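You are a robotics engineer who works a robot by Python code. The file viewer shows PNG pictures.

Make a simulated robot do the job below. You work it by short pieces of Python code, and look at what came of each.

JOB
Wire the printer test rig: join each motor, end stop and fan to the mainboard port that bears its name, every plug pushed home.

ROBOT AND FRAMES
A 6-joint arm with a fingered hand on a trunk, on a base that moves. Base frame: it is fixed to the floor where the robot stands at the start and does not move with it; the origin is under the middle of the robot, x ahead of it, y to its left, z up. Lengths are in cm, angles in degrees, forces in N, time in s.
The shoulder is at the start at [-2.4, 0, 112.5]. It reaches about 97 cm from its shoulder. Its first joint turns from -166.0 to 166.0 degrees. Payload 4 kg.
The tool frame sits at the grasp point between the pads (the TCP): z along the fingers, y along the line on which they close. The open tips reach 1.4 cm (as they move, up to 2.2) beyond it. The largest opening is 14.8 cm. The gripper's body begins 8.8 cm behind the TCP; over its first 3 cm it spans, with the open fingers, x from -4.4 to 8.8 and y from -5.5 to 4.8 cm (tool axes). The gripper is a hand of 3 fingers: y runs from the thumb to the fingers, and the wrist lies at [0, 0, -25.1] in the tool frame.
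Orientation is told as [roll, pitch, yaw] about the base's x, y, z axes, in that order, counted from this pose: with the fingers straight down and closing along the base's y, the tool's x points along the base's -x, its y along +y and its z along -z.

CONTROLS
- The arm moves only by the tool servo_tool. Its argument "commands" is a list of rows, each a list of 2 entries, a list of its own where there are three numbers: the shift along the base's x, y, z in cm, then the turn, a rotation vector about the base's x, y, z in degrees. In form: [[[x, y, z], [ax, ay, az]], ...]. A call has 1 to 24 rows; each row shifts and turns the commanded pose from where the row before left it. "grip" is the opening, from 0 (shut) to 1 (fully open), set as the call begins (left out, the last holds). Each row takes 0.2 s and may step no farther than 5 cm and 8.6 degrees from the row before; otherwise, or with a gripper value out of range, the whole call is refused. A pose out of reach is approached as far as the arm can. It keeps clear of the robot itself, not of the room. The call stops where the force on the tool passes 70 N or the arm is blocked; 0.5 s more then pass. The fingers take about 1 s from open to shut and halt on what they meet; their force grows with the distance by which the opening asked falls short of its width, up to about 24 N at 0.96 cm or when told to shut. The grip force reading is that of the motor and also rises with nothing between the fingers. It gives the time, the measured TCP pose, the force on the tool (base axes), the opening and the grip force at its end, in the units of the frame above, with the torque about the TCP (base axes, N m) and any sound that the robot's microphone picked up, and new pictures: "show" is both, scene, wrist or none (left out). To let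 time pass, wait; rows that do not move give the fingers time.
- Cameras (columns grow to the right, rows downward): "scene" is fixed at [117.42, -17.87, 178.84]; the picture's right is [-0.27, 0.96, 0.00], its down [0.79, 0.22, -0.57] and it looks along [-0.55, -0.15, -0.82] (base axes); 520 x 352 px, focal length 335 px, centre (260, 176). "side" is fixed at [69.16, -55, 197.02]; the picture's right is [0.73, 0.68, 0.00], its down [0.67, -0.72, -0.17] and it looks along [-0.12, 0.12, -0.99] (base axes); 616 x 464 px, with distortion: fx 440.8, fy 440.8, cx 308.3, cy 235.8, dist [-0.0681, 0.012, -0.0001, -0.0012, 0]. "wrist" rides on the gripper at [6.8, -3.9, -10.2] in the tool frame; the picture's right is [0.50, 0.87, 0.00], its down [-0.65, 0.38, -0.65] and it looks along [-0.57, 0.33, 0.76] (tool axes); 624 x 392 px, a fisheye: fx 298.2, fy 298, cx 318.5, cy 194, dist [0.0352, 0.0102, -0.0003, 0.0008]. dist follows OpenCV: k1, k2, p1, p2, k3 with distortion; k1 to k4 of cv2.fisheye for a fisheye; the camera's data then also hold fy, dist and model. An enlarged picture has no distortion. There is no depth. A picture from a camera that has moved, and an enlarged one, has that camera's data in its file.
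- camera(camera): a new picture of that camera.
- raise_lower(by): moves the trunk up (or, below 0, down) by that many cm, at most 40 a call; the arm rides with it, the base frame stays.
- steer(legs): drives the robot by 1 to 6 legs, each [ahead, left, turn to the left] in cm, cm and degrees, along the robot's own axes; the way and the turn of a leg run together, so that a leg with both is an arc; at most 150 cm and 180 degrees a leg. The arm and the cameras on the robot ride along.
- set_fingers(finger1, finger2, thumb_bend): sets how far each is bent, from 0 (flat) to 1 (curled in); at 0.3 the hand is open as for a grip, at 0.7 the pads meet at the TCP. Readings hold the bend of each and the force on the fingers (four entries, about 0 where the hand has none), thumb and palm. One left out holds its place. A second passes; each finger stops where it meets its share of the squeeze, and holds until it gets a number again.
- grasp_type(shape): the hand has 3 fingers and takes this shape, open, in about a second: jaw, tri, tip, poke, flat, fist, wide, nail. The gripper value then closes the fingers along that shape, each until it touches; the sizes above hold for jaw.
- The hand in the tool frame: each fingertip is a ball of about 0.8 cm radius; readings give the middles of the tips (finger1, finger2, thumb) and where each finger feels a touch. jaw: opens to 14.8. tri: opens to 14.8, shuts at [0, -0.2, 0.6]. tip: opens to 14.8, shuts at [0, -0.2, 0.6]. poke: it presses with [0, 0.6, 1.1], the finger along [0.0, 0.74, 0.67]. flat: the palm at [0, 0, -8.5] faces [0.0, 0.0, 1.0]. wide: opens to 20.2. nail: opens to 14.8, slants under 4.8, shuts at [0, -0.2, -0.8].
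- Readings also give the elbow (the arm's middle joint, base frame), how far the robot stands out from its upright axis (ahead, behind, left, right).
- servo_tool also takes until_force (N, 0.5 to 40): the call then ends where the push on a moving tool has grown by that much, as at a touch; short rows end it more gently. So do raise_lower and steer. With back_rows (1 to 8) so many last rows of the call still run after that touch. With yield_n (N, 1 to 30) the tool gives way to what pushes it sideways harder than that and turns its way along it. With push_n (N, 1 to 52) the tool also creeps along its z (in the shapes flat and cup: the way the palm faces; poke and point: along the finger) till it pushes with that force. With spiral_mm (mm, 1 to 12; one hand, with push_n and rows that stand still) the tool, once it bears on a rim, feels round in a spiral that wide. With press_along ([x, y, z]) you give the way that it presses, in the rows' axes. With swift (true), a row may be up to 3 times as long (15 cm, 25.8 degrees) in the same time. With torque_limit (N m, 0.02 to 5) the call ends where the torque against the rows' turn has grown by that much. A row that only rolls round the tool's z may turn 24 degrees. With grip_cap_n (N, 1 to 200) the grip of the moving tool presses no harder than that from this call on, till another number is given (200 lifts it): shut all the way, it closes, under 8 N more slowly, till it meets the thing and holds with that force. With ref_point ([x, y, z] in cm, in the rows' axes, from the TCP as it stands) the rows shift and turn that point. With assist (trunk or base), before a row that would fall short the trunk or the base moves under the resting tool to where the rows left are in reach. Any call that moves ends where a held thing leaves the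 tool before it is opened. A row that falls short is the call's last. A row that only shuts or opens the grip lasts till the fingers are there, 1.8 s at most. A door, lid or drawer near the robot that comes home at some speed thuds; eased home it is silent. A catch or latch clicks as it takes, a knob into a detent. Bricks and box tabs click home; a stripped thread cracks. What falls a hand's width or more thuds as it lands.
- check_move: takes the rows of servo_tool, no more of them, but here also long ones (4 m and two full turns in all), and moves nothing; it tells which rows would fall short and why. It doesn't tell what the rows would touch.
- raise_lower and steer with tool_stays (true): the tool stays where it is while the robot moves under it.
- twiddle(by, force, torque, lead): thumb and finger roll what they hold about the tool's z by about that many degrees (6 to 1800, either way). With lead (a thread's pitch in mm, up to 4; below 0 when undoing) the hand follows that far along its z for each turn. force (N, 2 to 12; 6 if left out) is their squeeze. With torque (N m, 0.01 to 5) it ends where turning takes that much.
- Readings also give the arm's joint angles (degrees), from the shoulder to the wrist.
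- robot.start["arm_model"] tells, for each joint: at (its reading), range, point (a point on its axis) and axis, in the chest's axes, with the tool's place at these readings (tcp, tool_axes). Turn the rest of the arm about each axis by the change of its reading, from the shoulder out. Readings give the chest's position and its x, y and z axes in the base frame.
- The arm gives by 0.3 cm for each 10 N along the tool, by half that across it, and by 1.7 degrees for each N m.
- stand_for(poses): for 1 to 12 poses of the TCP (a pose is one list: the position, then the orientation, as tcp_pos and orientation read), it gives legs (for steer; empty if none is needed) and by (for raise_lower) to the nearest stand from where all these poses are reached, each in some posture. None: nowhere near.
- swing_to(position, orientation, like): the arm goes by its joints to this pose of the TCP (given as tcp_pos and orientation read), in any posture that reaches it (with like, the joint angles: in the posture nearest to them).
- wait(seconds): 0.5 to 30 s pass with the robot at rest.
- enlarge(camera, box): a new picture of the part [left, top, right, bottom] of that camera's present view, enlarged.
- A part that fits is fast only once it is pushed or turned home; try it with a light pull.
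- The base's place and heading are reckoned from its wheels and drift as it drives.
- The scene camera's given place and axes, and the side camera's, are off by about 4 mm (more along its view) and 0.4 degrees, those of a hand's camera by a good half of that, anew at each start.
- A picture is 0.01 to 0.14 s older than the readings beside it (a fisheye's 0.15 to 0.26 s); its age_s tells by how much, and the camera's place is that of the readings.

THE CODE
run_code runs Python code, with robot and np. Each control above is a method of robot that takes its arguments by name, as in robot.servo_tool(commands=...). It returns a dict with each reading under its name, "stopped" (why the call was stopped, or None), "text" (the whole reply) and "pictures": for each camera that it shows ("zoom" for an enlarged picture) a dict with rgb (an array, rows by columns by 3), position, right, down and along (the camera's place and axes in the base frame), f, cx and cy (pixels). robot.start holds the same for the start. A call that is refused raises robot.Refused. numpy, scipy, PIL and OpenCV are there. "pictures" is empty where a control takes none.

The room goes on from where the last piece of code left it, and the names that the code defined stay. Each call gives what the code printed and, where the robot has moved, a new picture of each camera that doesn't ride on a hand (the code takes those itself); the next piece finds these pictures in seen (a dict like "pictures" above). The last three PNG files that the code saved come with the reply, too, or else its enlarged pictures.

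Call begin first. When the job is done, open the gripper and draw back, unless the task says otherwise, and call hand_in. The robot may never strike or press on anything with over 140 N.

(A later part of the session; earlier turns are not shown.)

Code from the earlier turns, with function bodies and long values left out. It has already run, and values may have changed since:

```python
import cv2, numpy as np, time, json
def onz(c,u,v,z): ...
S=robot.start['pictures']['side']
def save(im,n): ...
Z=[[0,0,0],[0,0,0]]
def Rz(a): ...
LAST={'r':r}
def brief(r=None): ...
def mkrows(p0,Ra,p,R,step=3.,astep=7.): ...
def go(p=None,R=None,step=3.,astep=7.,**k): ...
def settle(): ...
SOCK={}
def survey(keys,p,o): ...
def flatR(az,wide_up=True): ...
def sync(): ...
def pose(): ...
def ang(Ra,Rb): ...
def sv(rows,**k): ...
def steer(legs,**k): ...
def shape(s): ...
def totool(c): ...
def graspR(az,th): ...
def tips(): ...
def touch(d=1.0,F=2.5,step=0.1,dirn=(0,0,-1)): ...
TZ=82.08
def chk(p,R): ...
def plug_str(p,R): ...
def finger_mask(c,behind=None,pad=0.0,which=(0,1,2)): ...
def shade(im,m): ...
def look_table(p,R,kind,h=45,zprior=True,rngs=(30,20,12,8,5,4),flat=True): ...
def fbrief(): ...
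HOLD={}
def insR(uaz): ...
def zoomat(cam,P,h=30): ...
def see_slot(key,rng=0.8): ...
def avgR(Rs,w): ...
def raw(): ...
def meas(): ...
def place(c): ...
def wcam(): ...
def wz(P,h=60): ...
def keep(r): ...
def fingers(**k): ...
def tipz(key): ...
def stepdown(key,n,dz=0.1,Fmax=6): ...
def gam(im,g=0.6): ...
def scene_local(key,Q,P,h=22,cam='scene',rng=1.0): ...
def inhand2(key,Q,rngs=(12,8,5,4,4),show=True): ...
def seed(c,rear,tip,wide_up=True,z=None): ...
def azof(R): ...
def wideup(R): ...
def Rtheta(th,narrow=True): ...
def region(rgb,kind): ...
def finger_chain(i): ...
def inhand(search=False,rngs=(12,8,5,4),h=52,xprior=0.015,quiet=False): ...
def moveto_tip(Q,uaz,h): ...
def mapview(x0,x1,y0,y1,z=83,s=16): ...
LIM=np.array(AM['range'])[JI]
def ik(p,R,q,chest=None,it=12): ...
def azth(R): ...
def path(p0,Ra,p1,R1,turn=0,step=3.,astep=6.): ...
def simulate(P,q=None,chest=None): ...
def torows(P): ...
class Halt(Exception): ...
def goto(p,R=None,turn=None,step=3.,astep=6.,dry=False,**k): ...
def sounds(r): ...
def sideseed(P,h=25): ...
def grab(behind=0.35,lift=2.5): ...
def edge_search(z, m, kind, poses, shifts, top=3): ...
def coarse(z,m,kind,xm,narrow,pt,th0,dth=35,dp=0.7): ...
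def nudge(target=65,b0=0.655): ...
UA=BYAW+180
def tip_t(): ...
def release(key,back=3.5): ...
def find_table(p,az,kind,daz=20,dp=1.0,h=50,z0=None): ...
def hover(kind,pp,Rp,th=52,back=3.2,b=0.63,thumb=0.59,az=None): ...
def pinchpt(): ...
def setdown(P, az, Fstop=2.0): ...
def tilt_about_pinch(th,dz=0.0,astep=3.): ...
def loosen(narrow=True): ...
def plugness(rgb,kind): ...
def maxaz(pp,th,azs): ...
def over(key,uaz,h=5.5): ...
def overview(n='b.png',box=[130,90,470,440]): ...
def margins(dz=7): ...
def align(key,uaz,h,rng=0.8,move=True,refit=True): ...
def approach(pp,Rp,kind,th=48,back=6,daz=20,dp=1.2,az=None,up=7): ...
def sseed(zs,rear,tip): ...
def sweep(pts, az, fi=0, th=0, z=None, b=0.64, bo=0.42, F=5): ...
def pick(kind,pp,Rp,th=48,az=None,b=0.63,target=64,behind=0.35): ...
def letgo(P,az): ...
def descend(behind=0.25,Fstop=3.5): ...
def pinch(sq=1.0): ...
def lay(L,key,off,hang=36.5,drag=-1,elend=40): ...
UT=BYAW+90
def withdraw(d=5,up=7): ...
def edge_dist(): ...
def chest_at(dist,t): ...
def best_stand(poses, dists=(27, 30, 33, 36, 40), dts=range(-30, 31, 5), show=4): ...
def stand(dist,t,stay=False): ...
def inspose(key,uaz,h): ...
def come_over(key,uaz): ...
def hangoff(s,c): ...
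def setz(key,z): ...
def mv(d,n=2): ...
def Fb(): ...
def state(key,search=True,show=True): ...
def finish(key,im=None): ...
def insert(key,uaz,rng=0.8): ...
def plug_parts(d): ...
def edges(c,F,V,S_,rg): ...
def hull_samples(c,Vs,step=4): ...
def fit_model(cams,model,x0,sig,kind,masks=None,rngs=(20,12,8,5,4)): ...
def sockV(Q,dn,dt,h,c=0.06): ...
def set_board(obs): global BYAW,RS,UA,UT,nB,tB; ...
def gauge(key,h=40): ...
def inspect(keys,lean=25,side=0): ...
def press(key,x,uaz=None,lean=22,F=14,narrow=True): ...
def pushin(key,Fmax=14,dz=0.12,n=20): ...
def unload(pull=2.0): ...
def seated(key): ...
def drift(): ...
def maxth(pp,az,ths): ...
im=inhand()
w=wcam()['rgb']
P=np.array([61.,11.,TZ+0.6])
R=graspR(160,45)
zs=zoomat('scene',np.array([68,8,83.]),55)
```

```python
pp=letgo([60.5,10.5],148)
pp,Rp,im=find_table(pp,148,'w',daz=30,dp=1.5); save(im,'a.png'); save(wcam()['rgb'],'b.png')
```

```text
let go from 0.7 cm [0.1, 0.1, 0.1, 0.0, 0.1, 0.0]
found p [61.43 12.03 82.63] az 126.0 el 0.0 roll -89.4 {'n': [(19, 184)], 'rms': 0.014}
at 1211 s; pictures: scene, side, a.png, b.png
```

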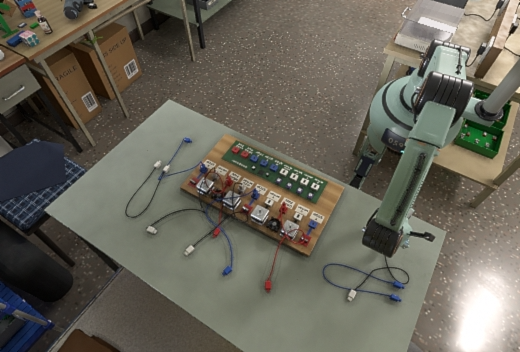

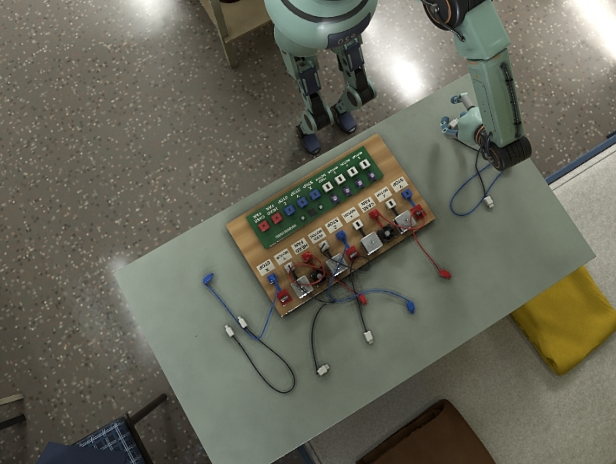

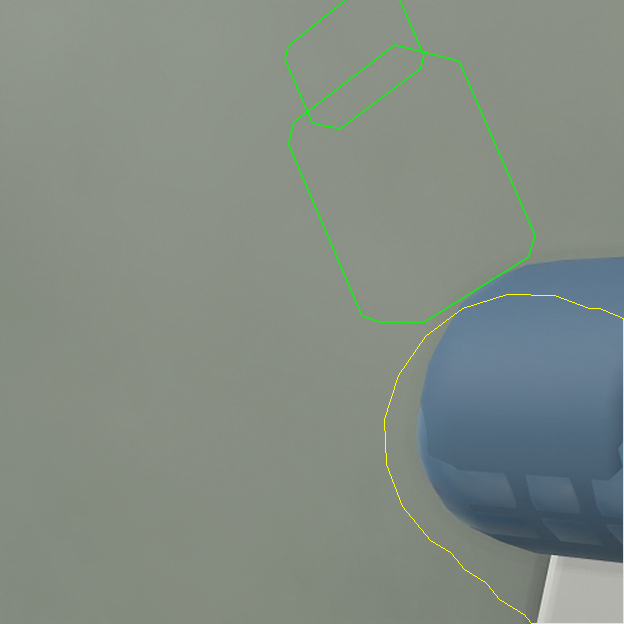

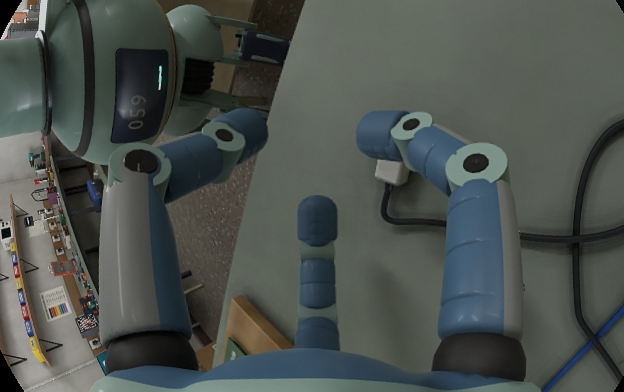

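```python
goto(pose()[0]+[0,0,5],step=1.2); goto(np.array([63.,4.,92.]),graspR(100,35),step=1.5); settle()
w=wcam(); save(w['rgb'],'b.png'); z=wz(np.array([62.5,8.5,82.7]),110); save(z['rgb'],'a.png')
```

```text
at 1215 s; pictures: scene, side, b.png, a.png
```

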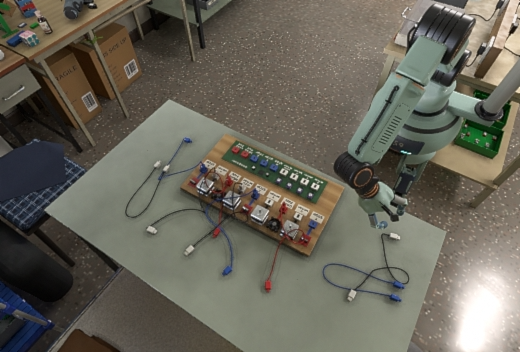

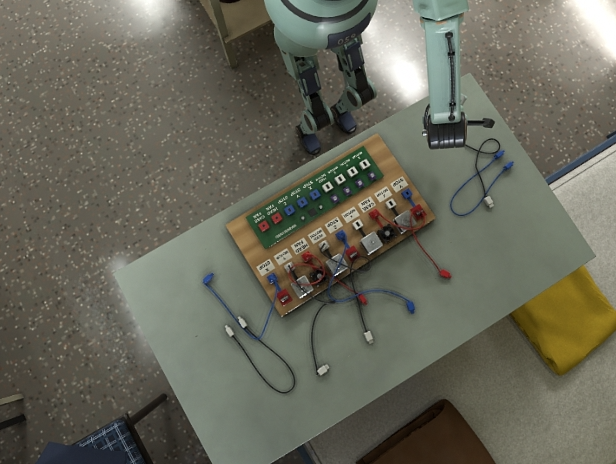

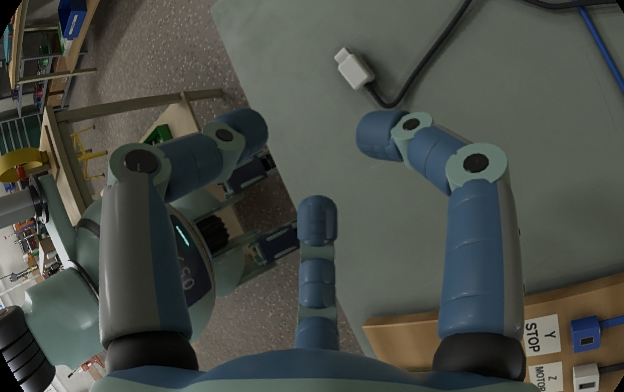

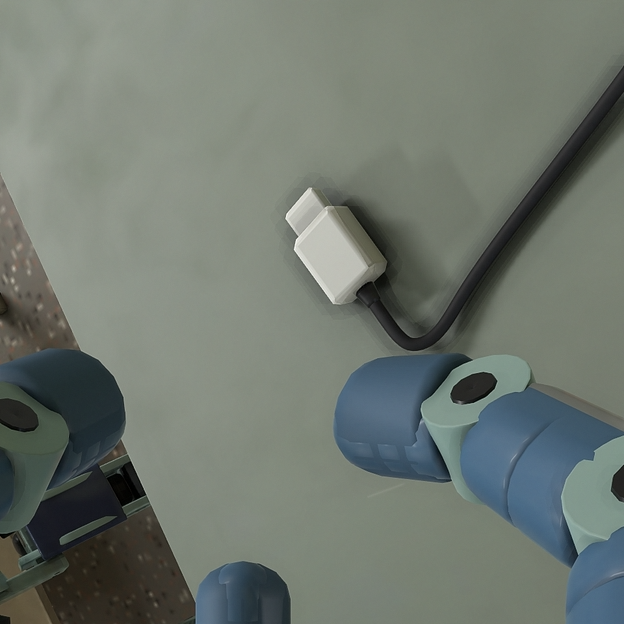

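```python
pp,Rp=seed(z,(362,288),(298,200),wide_up=False); print(plug_str(pp,Rp))
pp,Rp,im=approach(pp,Rp,'w',th=46); save(im,'b.png')
pick('w',pp,Rp,th=46,target=58)
```

```text
p [64.53  8.86 82.68] az 87.2 el 0.0 roll -90.0
t 1218.6 p [64.4, 4.61, 86.86] o [-46.0, 0.2, 177.0] F [-0.6, 0.1, 0.0] T [0.0, -0.04, -0.01] w 3.71 ff 0.0 q [13.1, 46.4, 0.0, 94.3, 46.9, 66.1, 30.3]   []
found p [64.54  8.78 82.7 ] az 86.3 el 1.9 roll 85.6 {'n': [(140, 173)], 'rms': 0.005}
plug p [64.56  8.77 82.71] az 86.3 el 1.6 roll 85.9 {'n': [(117, 173)], 'rms': 0.003}
down: tips z [82.86 82.84] F [-0.05, 0.47, 0.17] touch None 
before squeeze [82.96 82.91] [0.49, 0.38, -0.52]
inhand p [0.09 0.07 1.06] xm 0.09 theta 41.8 ax -0.4 roll -0.9 pinch along -0.48 up 0.27 {'n': [(82, 169)], 'rms': 0.012}
  thumb 0.655 y -1.65 f 0.0 theta 42.6 [(41, 169)]
  thumb 0.665 y -1.48 f 0.0 theta 42.1 [(40, 169)]
  thumb 0.675 y -1.39 f 0.2 theta 41.9 [(36, 168)]
  thumb 0.685 y -1.12 f 1.9 theta 44.8 [(32, 169)]
  thumb 0.695 y -0.82 f 2.7 theta 46.1 [(28, 170)]
  thumb 0.705 y -0.85 f 1.4 theta 50.0 [(33, 169)]
  thumb 0.715 y -0.43 f 5.3 theta 51.3 [(30, 162)]
inhand p [0.05 0.2  1.11] xm 0.05 theta 45.4 ax -1.2 roll -0.5 pinch along -0.49 up 0.23 {'n': [(80, 169)], 'rms': 0.012}
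bend [0.67, 0.68, 0.61] tips [[1.36, 0.42, 0.63], [-1.35, 0.34, 0.56], [0.11, -2.48, 0.65]] ff [9.3, 9.4, 0.1, 0.1, 0.0, 0.1] touch [[0.89, 0.4, 0.63], [-0.7, 0.24, 0.63], None] F [-0.6, -1.2, 0.6]
at 1237 s; pictures: scene, side, b.png, a.png
```

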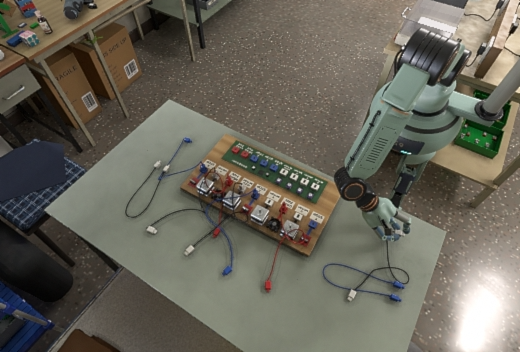

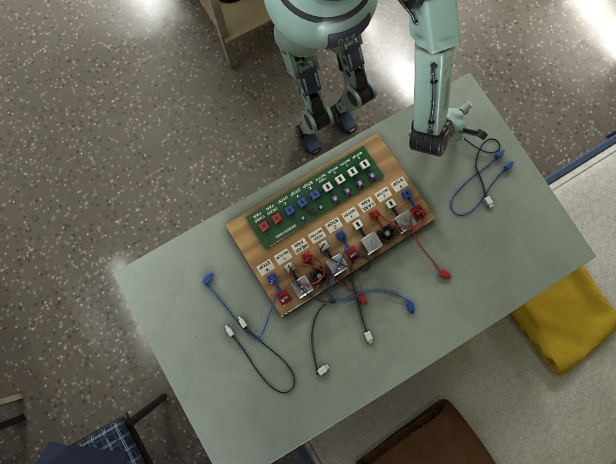

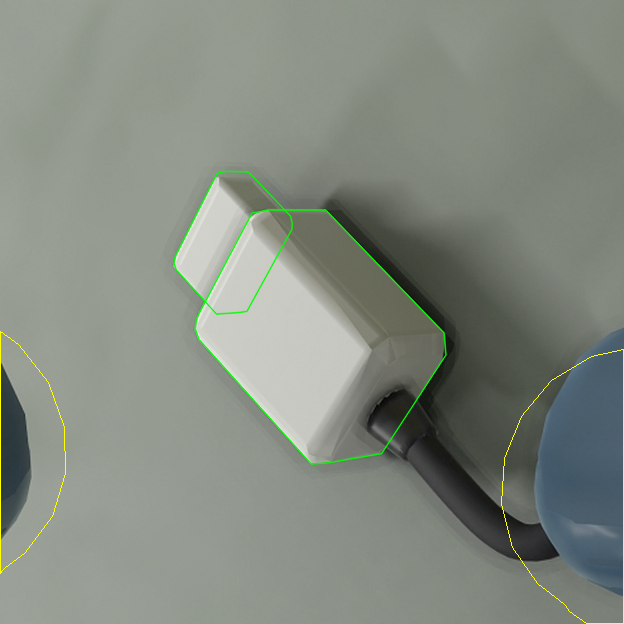

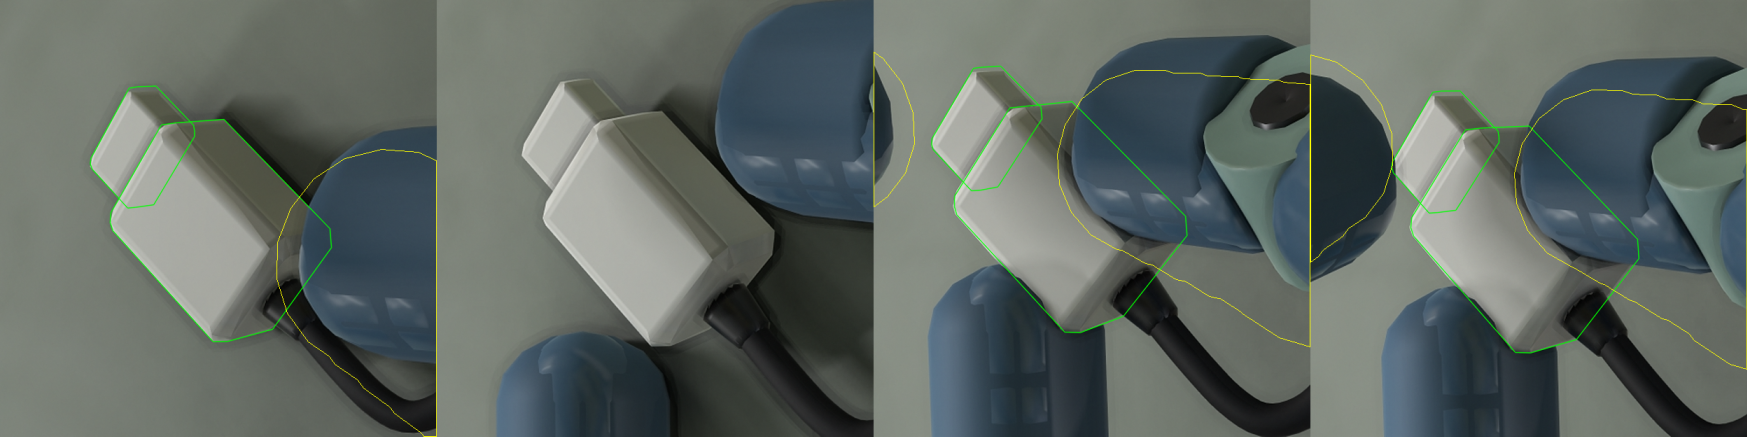

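```python
def pivot(target=68,P=None,az=None,N=4.5,step=5,thumb=0.645):
    p,R=meas(); az=azth(R)[0] if az is None else az
    P=(p+R@HOLD['p'])[:2] if P is None else P
    fingers(thumb_bend=thumb); R=graspR(az,HOLD['theta']-90); tg=np.array([P[0],P[1],TZ])-R@tip_t()
    goto(tg+[0,0,2.5],R,step=1.0,astep=5); settle(); sv([Z]); inhand(quiet=True)
    R=graspR(az,HOLD['theta']-90); tg=np.array([P[0],P[1],TZ])-R@tip_t()
    goto(tg+[0,0,0.35],R,step=0.6); settle()
    for i in range(12):
        r=mv(np.array([0,0,-0.1]))
        if r['mean force'][2]>N: break
    p,R=meas(); print('stands: tip z %.2f'%(p+R@tip_t())[2],r['mean force'],r['finger forces'])
    A=Rz(az)[:,0]
    for i in range(10):
        p,R=pose(); pin=pinchpt(); P0=p+R@pin; Rn=graspR(az,azth(R)[1]+step)
        P0=P0+[0,0,np.clip((LAST['r']['mean force'][2]-N)*0.03,-0.08,0.08)]
        rows=mkrows(p,R,P0-Rn@pin,Rn,1,2.6); r=sv(rows+[Z,Z]); im=inhand(True,quiet=True); p,R=meas(); a=R@HOLD['R'][:,0]
        pn=pinchpt()-HOLD['p']; at=HOLD['R'][:,0]
        print('  th %.0f theta %.1f lean %.1f along %.2f up %.2f'%(azth(R)[1],HOLD['theta'],np.degrees(a@A),pn@at,pn@np.cross([1,0,0],at)),r['mean force'],HOLD['q']['n'])
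        if HOLD['theta']>=target or abs(np.degrees(a@A))>18: break
    go(pose()[0]+[0,0,2.0],step=0.5); fingers(thumb_bend=0.6); settle(); return np.hstack([im,inhand(True)])
print(goto(pose()[0],graspR(86,-45),dry=True),goto(pose()[0],graspR(86,-15),dry=True))
```

```text
[(0, [-31.0, 45.0, 0.0, 101.0, -55.0, 61.0, 151.0], 21, 13, np.float64(0.0))] [(0, [-19.0, 34.0, 0.0, 108.0, -30.0, 37.0, 121.0], 38, 12, np.float64(0.0))]
at 1237 s; pictures: none, as the robot has not moved
```

```python
goto(pose()[0]+[0,0,3],step=1)
save(pivot(68),'a.png'); fbrief()
```

```text
stands: tip z 81.84 [0.16, -0.79, 4.93] [9.6, 9.7, 0.1, 0.0, 2.9, 0.0]
  th -42 theta 49.1 lean -1.4 along -0.48 up 0.31 [-0.28, -0.63, 4.42] [(78, 166)]
  th -37 theta 52.4 lean 0.5 along -0.45 up 0.32 [-0.29, -0.29, 2.42] [(77, 165)]
  th -32 theta 55.6 lean 2.1 along -0.43 up 0.32 [-0.11, -0.5, 4.13] [(95, 164)]
  th -27 theta 59.0 lean 3.7 along -0.40 up 0.32 [0.05, -0.93, 4.63] [(96, 160)]
  th -22 theta 64.9 lean 2.8 along -0.40 up 0.31 [-0.28, -1.53, 4.11] [(93, 154)]
  th -17 theta 67.4 lean 5.4 along -0.37 up 0.30 [-1.23, -1.3, 4.47] [(91, 152)]
  th -12 theta 74.1 lean 3.7 along -0.35 up 0.30 [0.28, -1.33, 3.76] [(91, 148)]
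inhand p [0.01 0.39 1.1 ] xm 0.01 theta 59.3 ax -1.2 roll -0.7 pinch along -0.43 up 0.29 {'n': [(83, 161)], 'rms': 0.01}
bend [0.67, 0.68, 0.6] tips [[1.43, 0.38, 0.61], [-1.35, 0.34, 0.56], [0.03, -2.63, 0.62]] ff [9.4, 9.4, 0.0, 0.0, 0.1, 0.0] touch [[0.79, 0.37, 0.58], [-0.8, 0.31, 0.6], None] F [-0.1, -0.2, -0.7]
at 1259 s; pictures: scene, side, a.png
```

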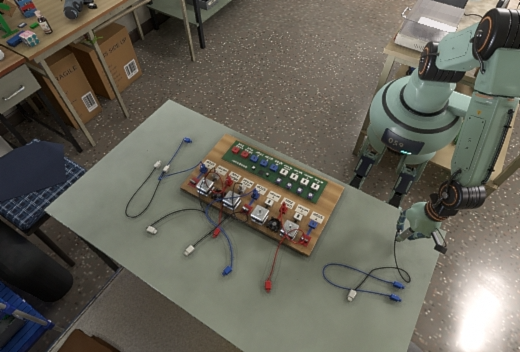

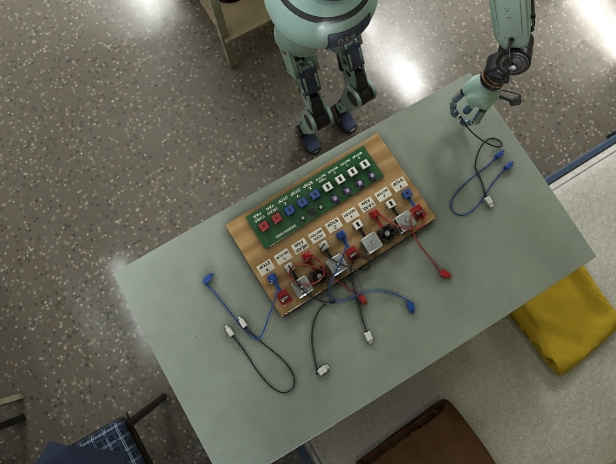

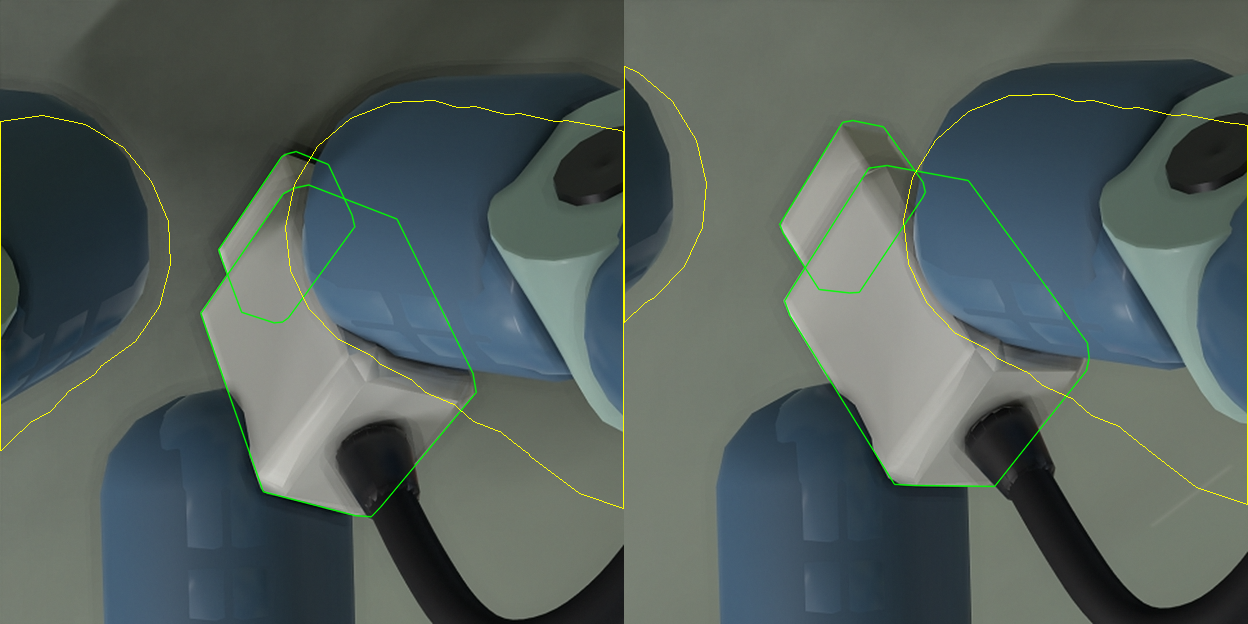

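```python
save(pivot(82,thumb=0.62,step=6),'a.png'); fbrief()
```

```text
stands: tip z 81.84 [0.3, 0.21, 5.58] [10.3, 10.0, 0.0, 0.0, 0.0, 0.0]
  th -25 theta 64.8 lean 0.6 along -0.38 up 0.29 [-0.41, -0.1, 4.51] [(96, 153)]
  th -19 theta 70.3 lean 0.8 along -0.34 up 0.30 [0.12, -1.05, 3.6] [(89, 149)]
  th -13 theta 74.2 lean 3.2 along -0.32 up 0.31 [-0.75, -1.66, 5.12] [(90, 149)]
  th -6 theta 66.4 lean 16.8 along -0.34 up 0.30 [-0.6, -0.22, 3.49] [(93, 151)]
  th -1 theta 71.0 lean 18.1 along -0.31 up 0.29 [-0.7, -1.53, 5.18] [(88, 149)]
inhand p [0.08 0.38 0.96] xm 0.08 theta 66.0 ax -2.3 roll -0.9 pinch along -0.31 up 0.22 {'n': [(84, 152)], 'rms': 0.01}
bend [0.67, 0.68, 0.6] tips [[1.34, 0.35, 0.66], [-1.31, 0.27, 0.51], [-0.02, -2.55, 0.56]] ff [9.7, 9.8, 0.0, 0.1, 0.0, 0.1] touch [[0.9, 0.42, 0.61], [-0.71, 0.32, 0.63], None] F [-0.2, -0.3, -0.2]
at 1277 s; pictures: scene, side, a.png
```

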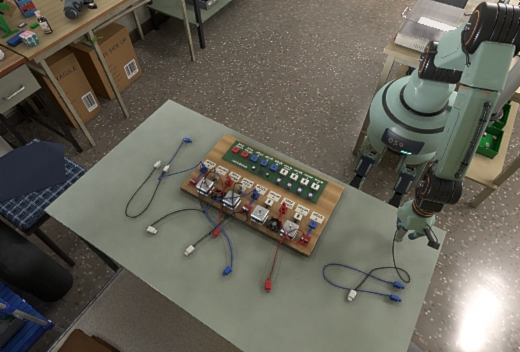

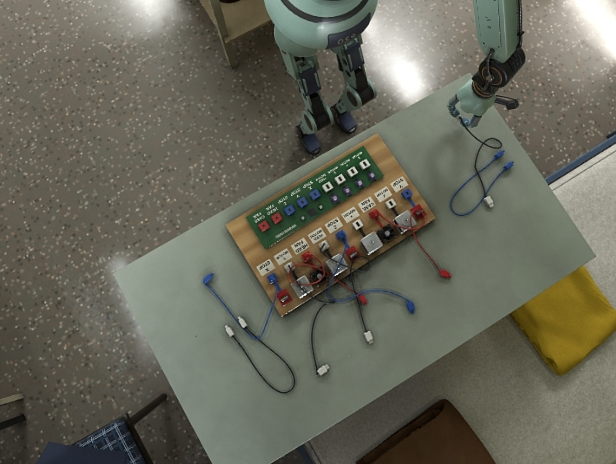

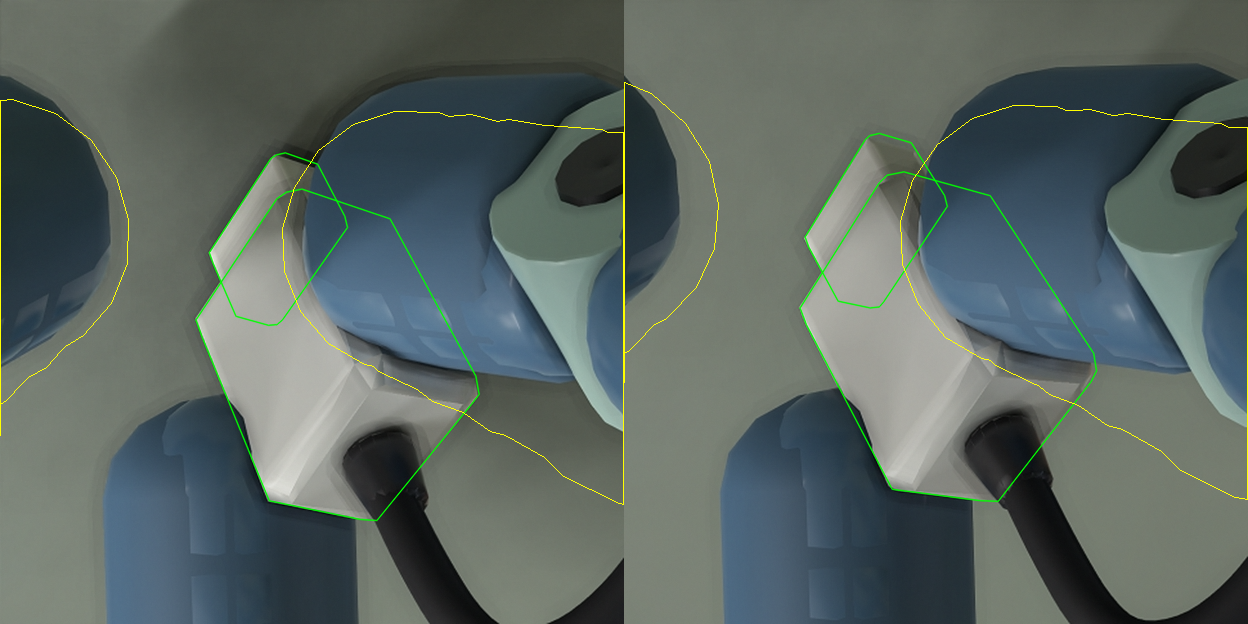

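```python
print(goto(np.array([72,4,105.]),graspR(120,-35),dry=True))
goto(np.array([72,4,105.]),graspR(120,-35),step=1.2,until_force=5)
print(goto(np.array([76,-2,127.]),graspR(UA,-42),dry=True))
goto(np.array([76,-2,127.]),graspR(UA,-42),step=1.0,until_force=5); keep(robot.wait(seconds=2)); brief(); save(inhand(),'a.png')
```

```text
[(0, [-21.0, 18.0, 0.0, 104.0, -51.0, 46.0, 100.0], 41, 7, np.float64(0.0))]
[(0, [-3.0, 2.0, 0.0, 92.0, -3.0, 37.0, 4.0], 42, 16, np.float64(0.0))]
t 1297.2 p [76.03, -2.06, 127.02] o [42.1, -0.1, -105.8] F [-0.6, 0.5, -0.5] T [0.02, 0.03, -0.02] w 1.83 ff 9.0 q [-3.0, 2.2, 0.0, 91.6, -3.6, 36.7, 4.4]   []
inhand p [0.08 0.36 0.98] xm 0.09 theta 65.3 ax -3.5 roll -0.7 pinch along -0.35 up 0.23 {'n': [(96, 154)], 'rms': 0.012}
at 1297 s; pictures: scene, side, a.png
```

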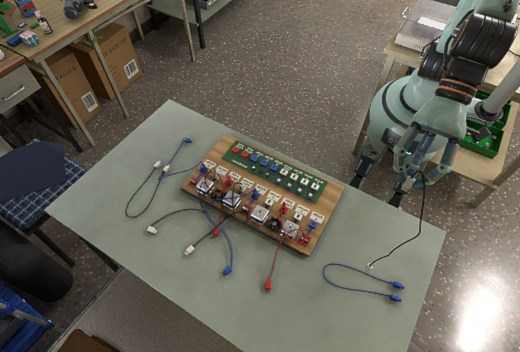

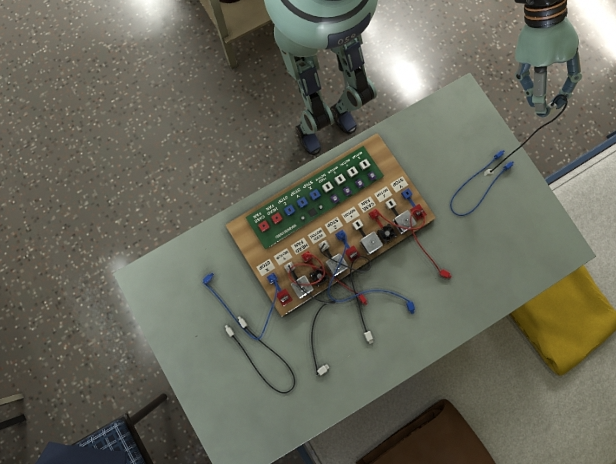

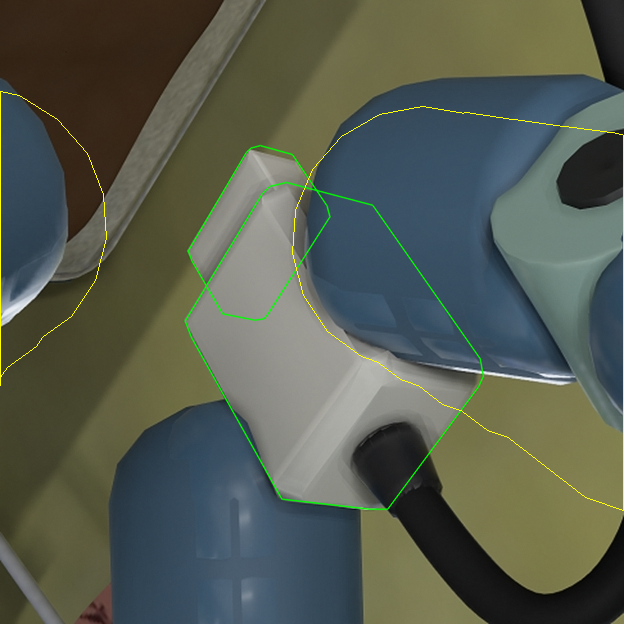

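```python
o=hangoff((489,172),(371,266))
print(onz(S,452,207,82.5),onz(S,445,274,82.5))
lay([95,-12],'dZM',o[:2],hang=-o[2]-0.5)
come_over('dZM',UT); save(align('dZM',UT,4,rng=1.4),'a.png'); overview()
```

```text
hangs at [78.92  1.18 90.89] [0.23, 0.23] [  2.89   3.24 -36.13]
[78.4  -8.32 82.5 ] [ 88.62 -23.42  82.5 ]
(np.float64(44.811777981075366), 33, 17.4, 46, 26, [8.0, 42.0, 0.0, 91.0, -38.0, 39.0, 112.0])
(np.float64(44.712340433861975), 36, 17.4, 52, 24, [7.0, 46.0, 0.0, 83.0, -35.0, 42.0, 108.0])
(np.float64(44.54454833908158), 40, 17.4, 59, 22, [7.0, 51.0, 0.0, 71.0, -32.0, 48.0, 104.0])
(np.float64(44.21679808776287), 40, 12.4, 58, 22, [2.0, 51.0, 0.0, 72.0, -33.0, 49.0, 109.0])
t 1326.5 p [66.26, -20.11, 93.24] o [24.8, 3.6, 165.3] F [-1.2, -0.3, -0.4] T [-0.02, 0.0, 0.0] w 1.83 ff 9.1 q [7.8, 35.8, 0.0, 90.5, -34.2, 43.8, 106.3]   []
descent ends [  7.86  42.93   0.    90.59 -38.81  38.11 112.6 ] margin 56 jump 1 err 0.000
inhand p [0.1  0.34 0.95] xm 0.11 theta 64.6 ax -3.6 roll -0.3 pinch along -0.33 up 0.20 {'n': [(87, 153)], 'rms': 0.013}
slot [ 66.15 -21.15  85.03] 0.98 moved [ 0.02 -0.12] tip-slot n,t,z [-0.04  0.27  5.48] axis [ 0.    0.01 -1.  ]
at 1328 s; pictures: scene, side, a.png, b.png
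```

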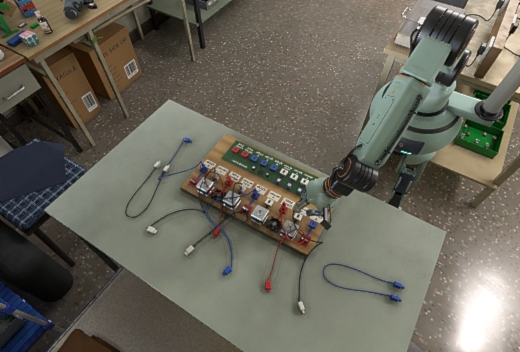

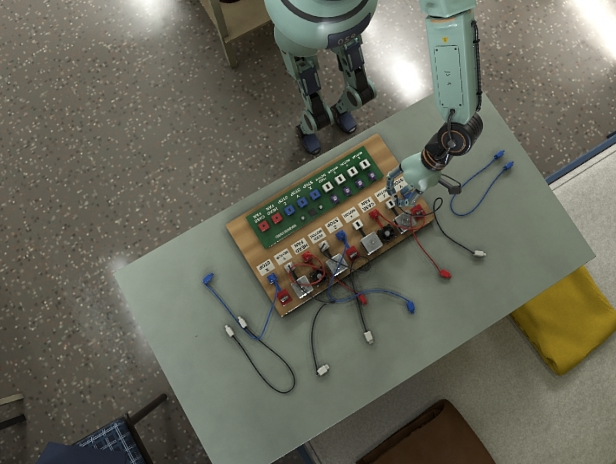

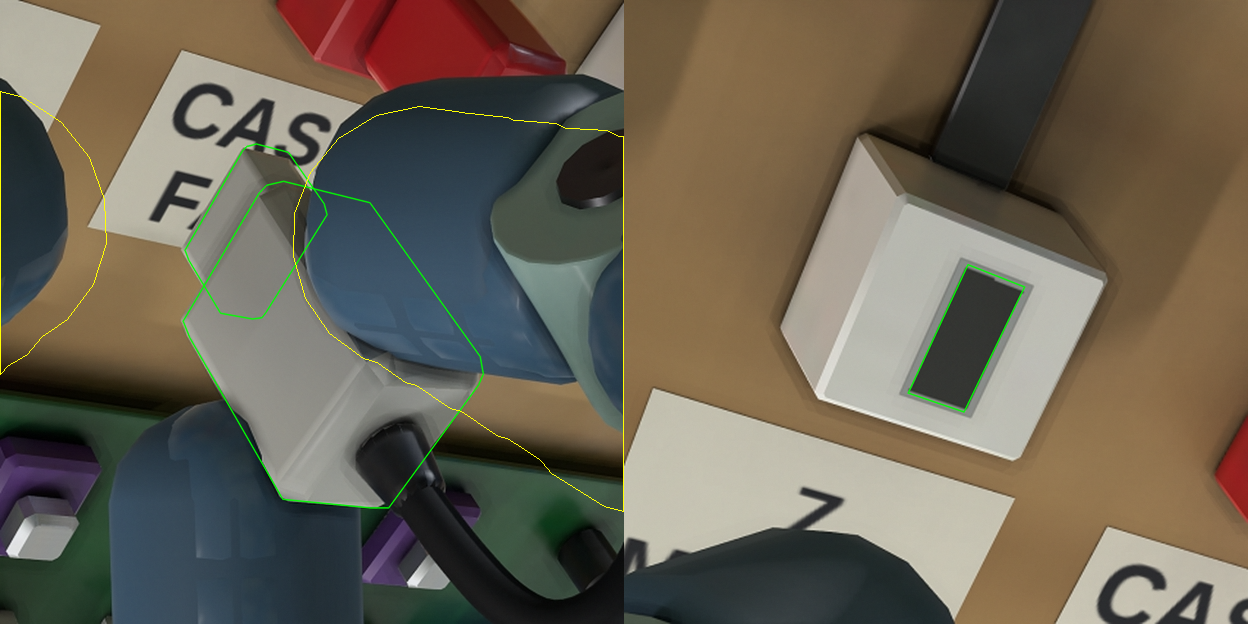

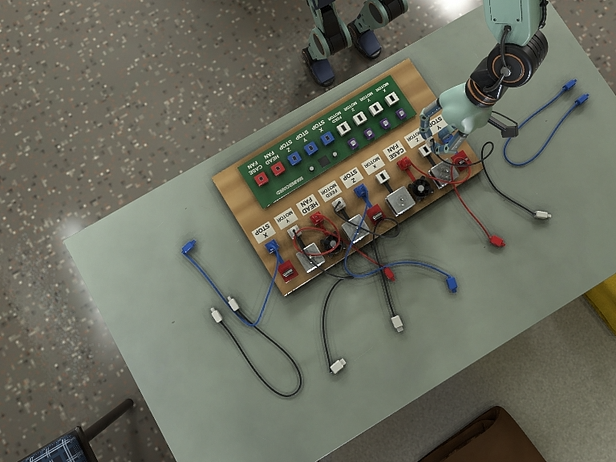

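```python
fingers(thumb_bend=0.607); insert('dZM',UT)
```

```text
inhand p [0.09 0.35 0.98] xm 0.09 theta 64.4 ax -3.9 roll 0.7 pinch along -0.35 up 0.22 {'n': [(93, 154)], 'rms': 0.015}
slot [ 66.21 -21.15  85.03] 0.98 moved [0.06 0.  ] tip-slot n,t,z [-0.07 -0.05  3.96] axis [-0.01  0.   -1.  ]
inhand p [0.08 0.35 1.  ] xm 0.08 theta 64.1 ax -2.9 roll -0.0 pinch along -0.37 up 0.24 {'n': [(85, 153)], 'rms': 0.012}
slot [ 66.15 -21.15  85.03] 0.97 moved [-0.06  0.01] tip-slot n,t,z [0.05 0.04 2.49] axis [ 0.02  0.01 -1.  ]
0.12:-0.2(-0.4,-0.3) -0.04:1.5(0.1,-0.1) -0.12:2.4(0.2,0.5) -0.17:4.2(-0.1,0.5) -0.24:5.7(0.2,0.5)[3,2 d-0.05] -0.26:6.1(0.3,0.4)[3,4 d-0.20] -0.26:7.9(0.3,1.3)[5,4 d-0.19] -0.27:8.9(0.4,1.5)[5,4 d-0.22] -0.26:9.9(0.5,1.2)[5,5 d-0.25] -0.33:8.1(2.6,1.3)[5,7 d-0.38] -0.45:9.7(3.4,2.1)[5,6 d-0.47] -0.46:10.9(3.2,3.0)[4,5 d-0.50] -0.60:12.1(4.0,3.4)['heard: snap'] -0.63:12.9(3.5,4.1) -0.76:14.2(3.4,3.7)
pull 11.6 7.9 4.6 2.7 0.8 0.3 -1.8 -2.0 -4.1
dZM gap 0.23 tilt 0.5 -3.2 shift [ 0.05 -0.07 -0.09] [(302, 370)] 0.01
seated dZM 7
at 1356 s; pictures: scene, side, a.png
```

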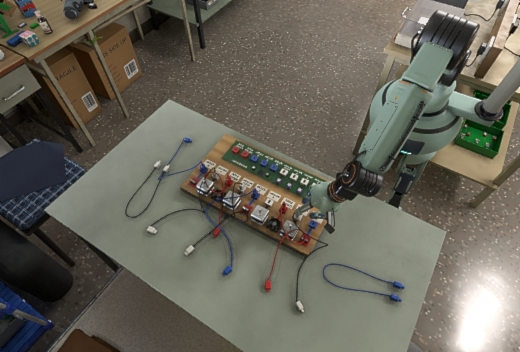

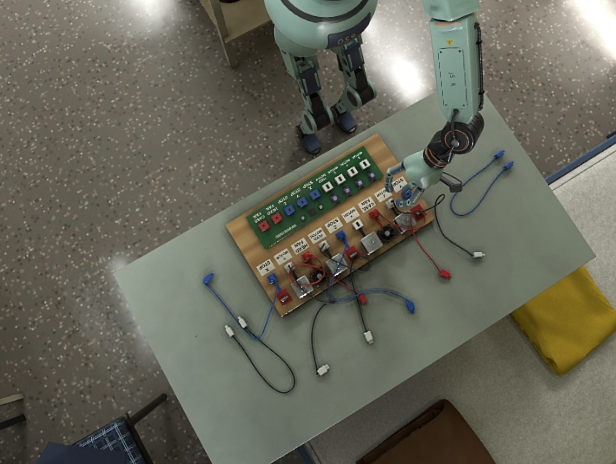

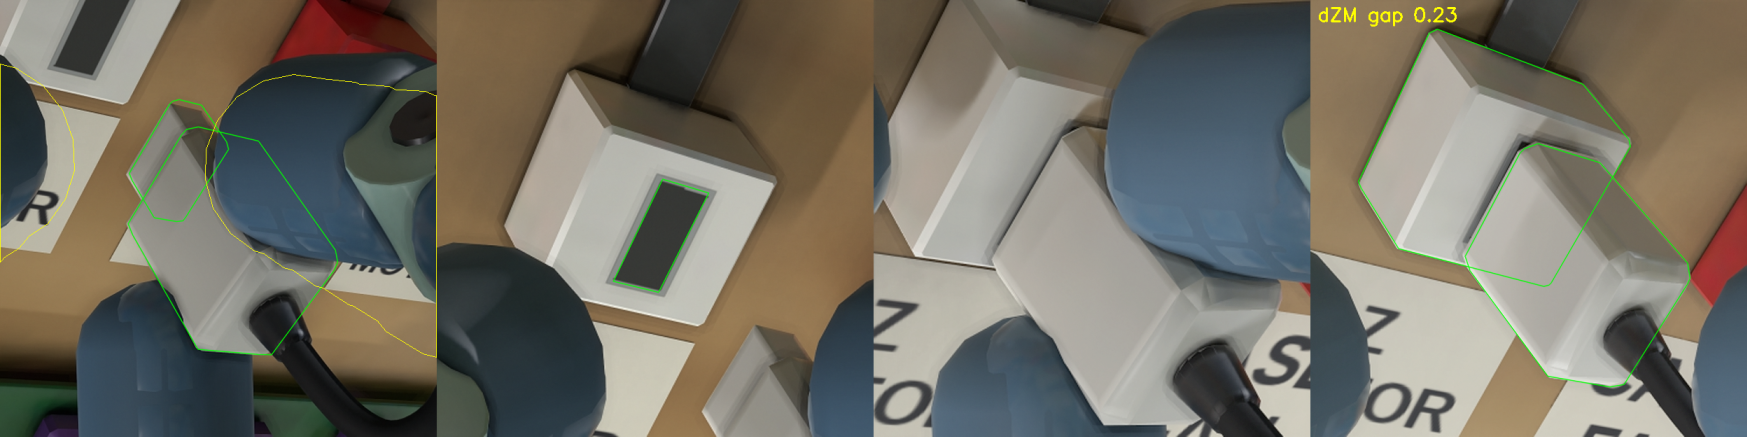

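```python
withdraw(3,5); fingers(finger1=0.56,finger2=0.56,thumb_bend=0.58)
R=graspR(UA,-25); goto(SOCK['dZM']+[0,0,3.2]-R[:,2]*4.0,R,until_force=4); settle()
x,im=gauge('dZM'); press('dZM',x); x,im2=gauge('dZM'); save(np.hstack([im,im2]),'a.png')
```

```text
dZM gap 0.18 tilt -2.6 -4.7 shift [ 0.17 -0.11 -0.08] [(317, 328)] 0.008
bend [0.69, 0.69, 0.61] tips [[1.09, 0.31, 0.54], [-1.12, 0.3, 0.48], [0.03, -2.64, 0.56]] ff [10.0, 8.9, 0.0, 0.0, 0.0, 0.0] touch [[0.61, 0.33, 0.5], [-0.55, 0.3, 0.46], None] F [3.3, -0.2, 3.0]
[3.18 1.11 2.44]
-0.02:3.9(2.5,-0.4) -0.01:5.6(1.5,-0.2) -0.04:8.1(2.4,1.2) -0.16:7.9(1.4,0.5) -0.23:9.9(2.1,0.9) -0.30:11.4(2.3,1.0) -0.46:12.1(3.4,1.4) -0.51:13.1(2.5,0.5) -0.58:13.8(1.9,0.7) -0.58:14.3(0.6,0.9)
dZM gap 0.03 tilt -2.0 1.2 shift [ 0.2  -0.1   0.03] [(325, 358)] 0.009
dZM gap 0.03 tilt -2.0 1.2 shift [ 0.2  -0.1   0.03] [(324, 358)] 0.009
at 1388 s; pictures: scene, side, a.png
```

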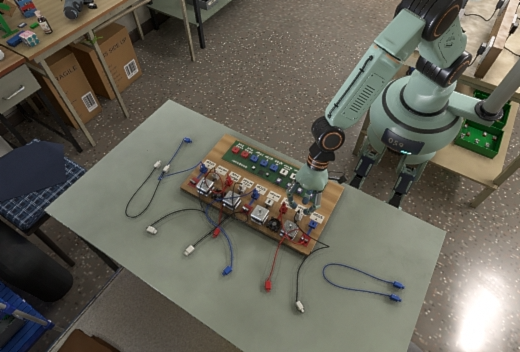

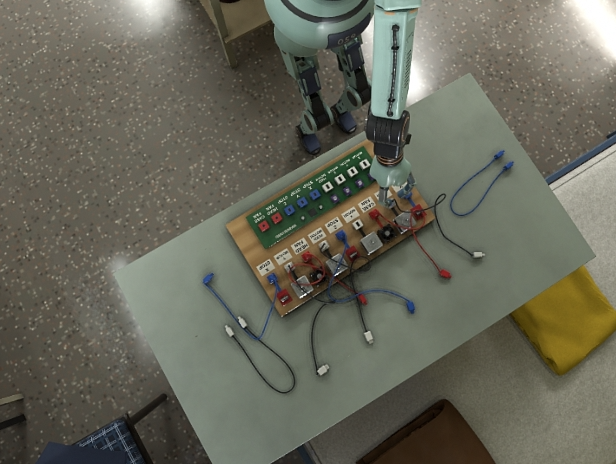

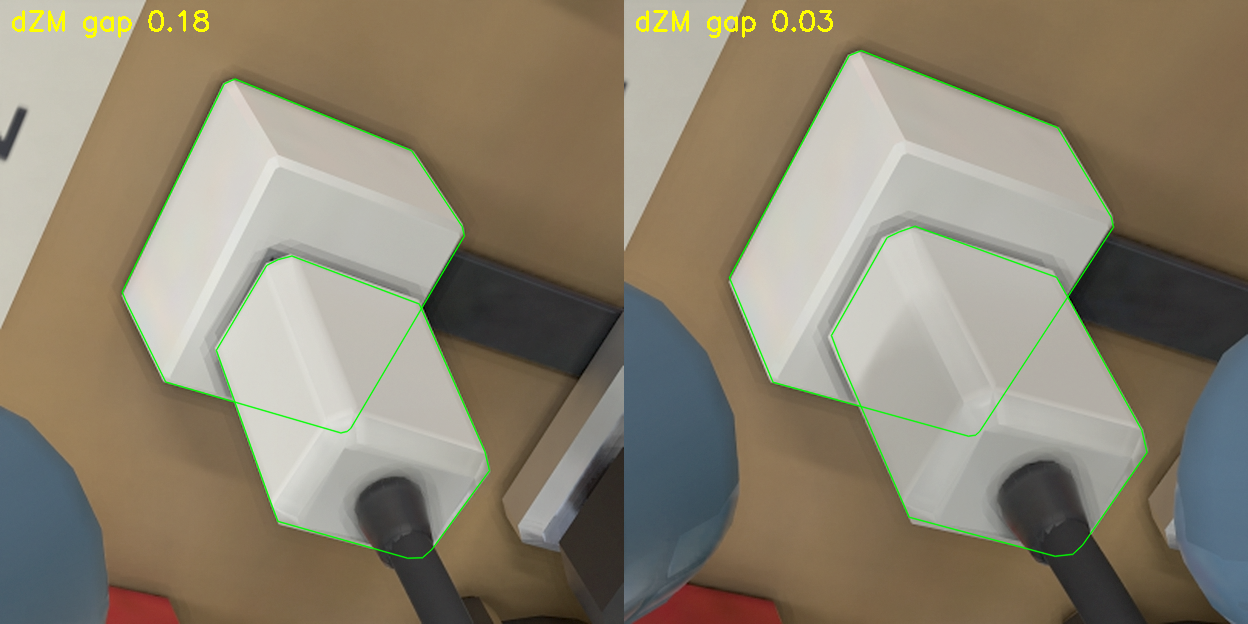

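```python
withdraw()
zs=zoomat('side',np.array([80,8,83.]),40); save(zs['rgb'],'a.png'); zc=zoomat('scene',np.array([80,9,83.]),30); save(zc['rgb'],'b.png')
```

```text
at 1393 s; pictures: scene, side, a.png, b.png
```

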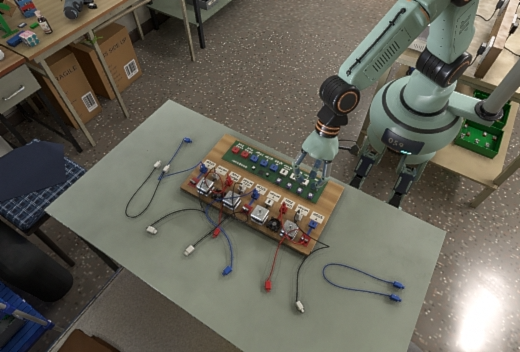

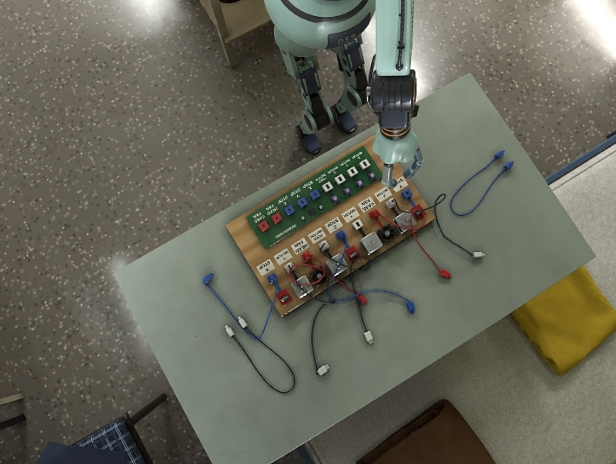

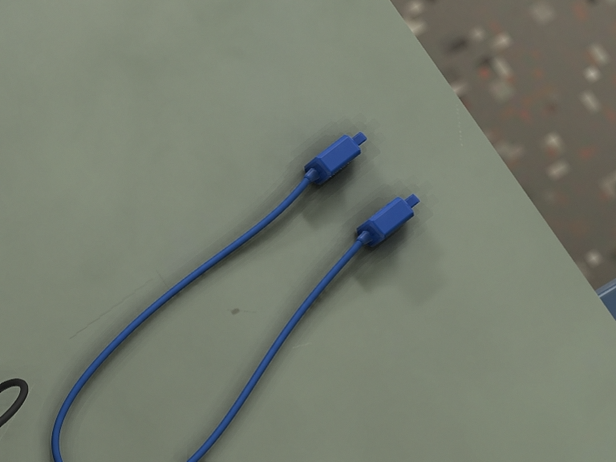

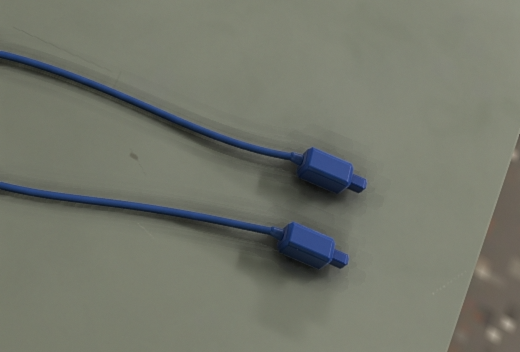

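```python
pp,Rp=sseed(zs,(315,171),(363,137))
print(maxth(pp,azof(Rp),[60,55,50,45]))
goto(pose()[0]+[3,8,6],step=2)
pp,Rp,im=approach(pp,Rp,'b',th=50); save(im,'b.png'); save(wcam()['rgb'],'c.png')
```

```text
p [78.64 10.72 82.88] az 78.3 el 0.0 roll 0.0
60
t 1401.6 p [77.72, 6.21, 86.71] o [-49.8, -0.1, 168.0] F [0.2, 0.7, -0.4] T [0.0, 0.01, -0.01] w 3.67 ff 0.1 q [7.8, 57.9, 0.0, 69.6, 53.8, 70.4, 47.0]   []
found p [79.59 10.45 82.74] az 80.2 el 0.1 roll 1.3 {'n': [(133, 160)], 'rms': 0.01}
at 1402 s; pictures: scene, side, b.png, c.png
```

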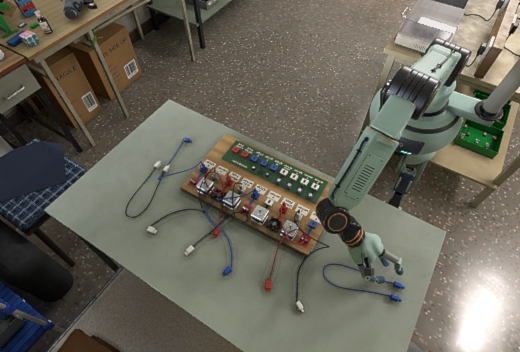

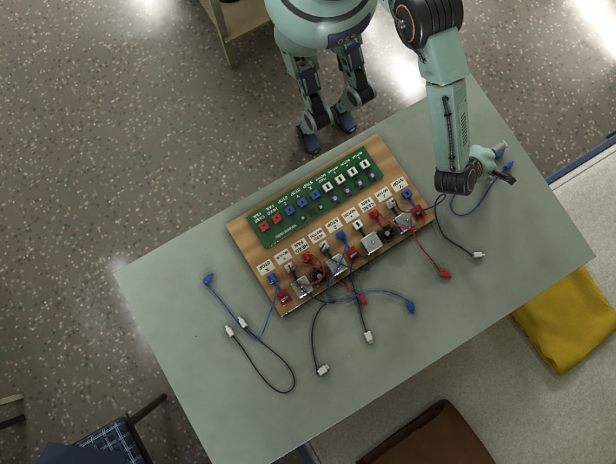

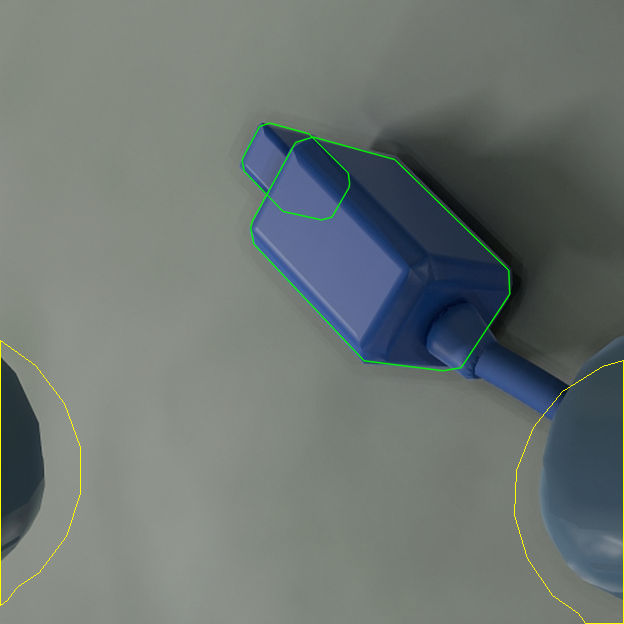

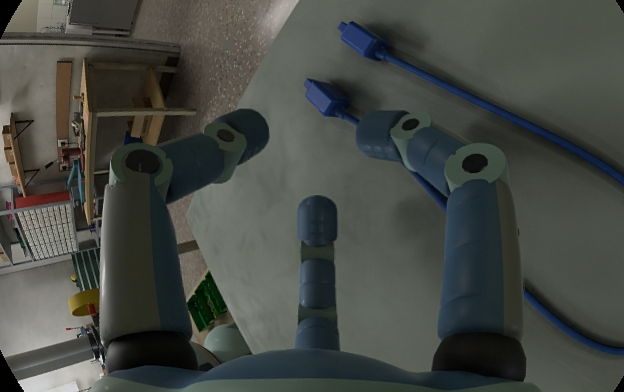

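```python
pick('b',pp,Rp,th=50,target=0)
```

```text
plug p [79.57 10.44 82.72] az 80.3 el 0.1 roll 0.8 {'n': [(110, 156)], 'rms': 0.008}
down: tips z [82.85 82.91] F [-0.07, 0.08, 0.23] touch None 
before squeeze [82.86 82.98] [0.64, 0.57, 0.28]
inhand p [-0.01 -0.1   0.71] xm 0.00 theta 44.6 ax -2.1 roll -1.2 pinch along -0.30 up 0.16 {'n': [(94, 160)], 'rms': 0.013}
inhand p [-0.01 -0.1   0.7 ] xm 0.00 theta 44.8 ax -2.2 roll -1.3 pinch along -0.29 up 0.15 {'n': [(94, 159)], 'rms': 0.013}
bend [0.7, 0.7, 0.59] tips [[1.2, 0.01, 0.39], [-1.05, -0.02, 0.39], [0.06, -2.89, 0.58]] ff [10.2, 10.2, 0.0, 0.1, 0.1, 0.1] touch [[0.5, -0.04, 0.42], [-0.57, -0.08, 0.43], None] F [-0.3, -1.5, -0.1]
at 1412 s; pictures: scene, side, a.png
```

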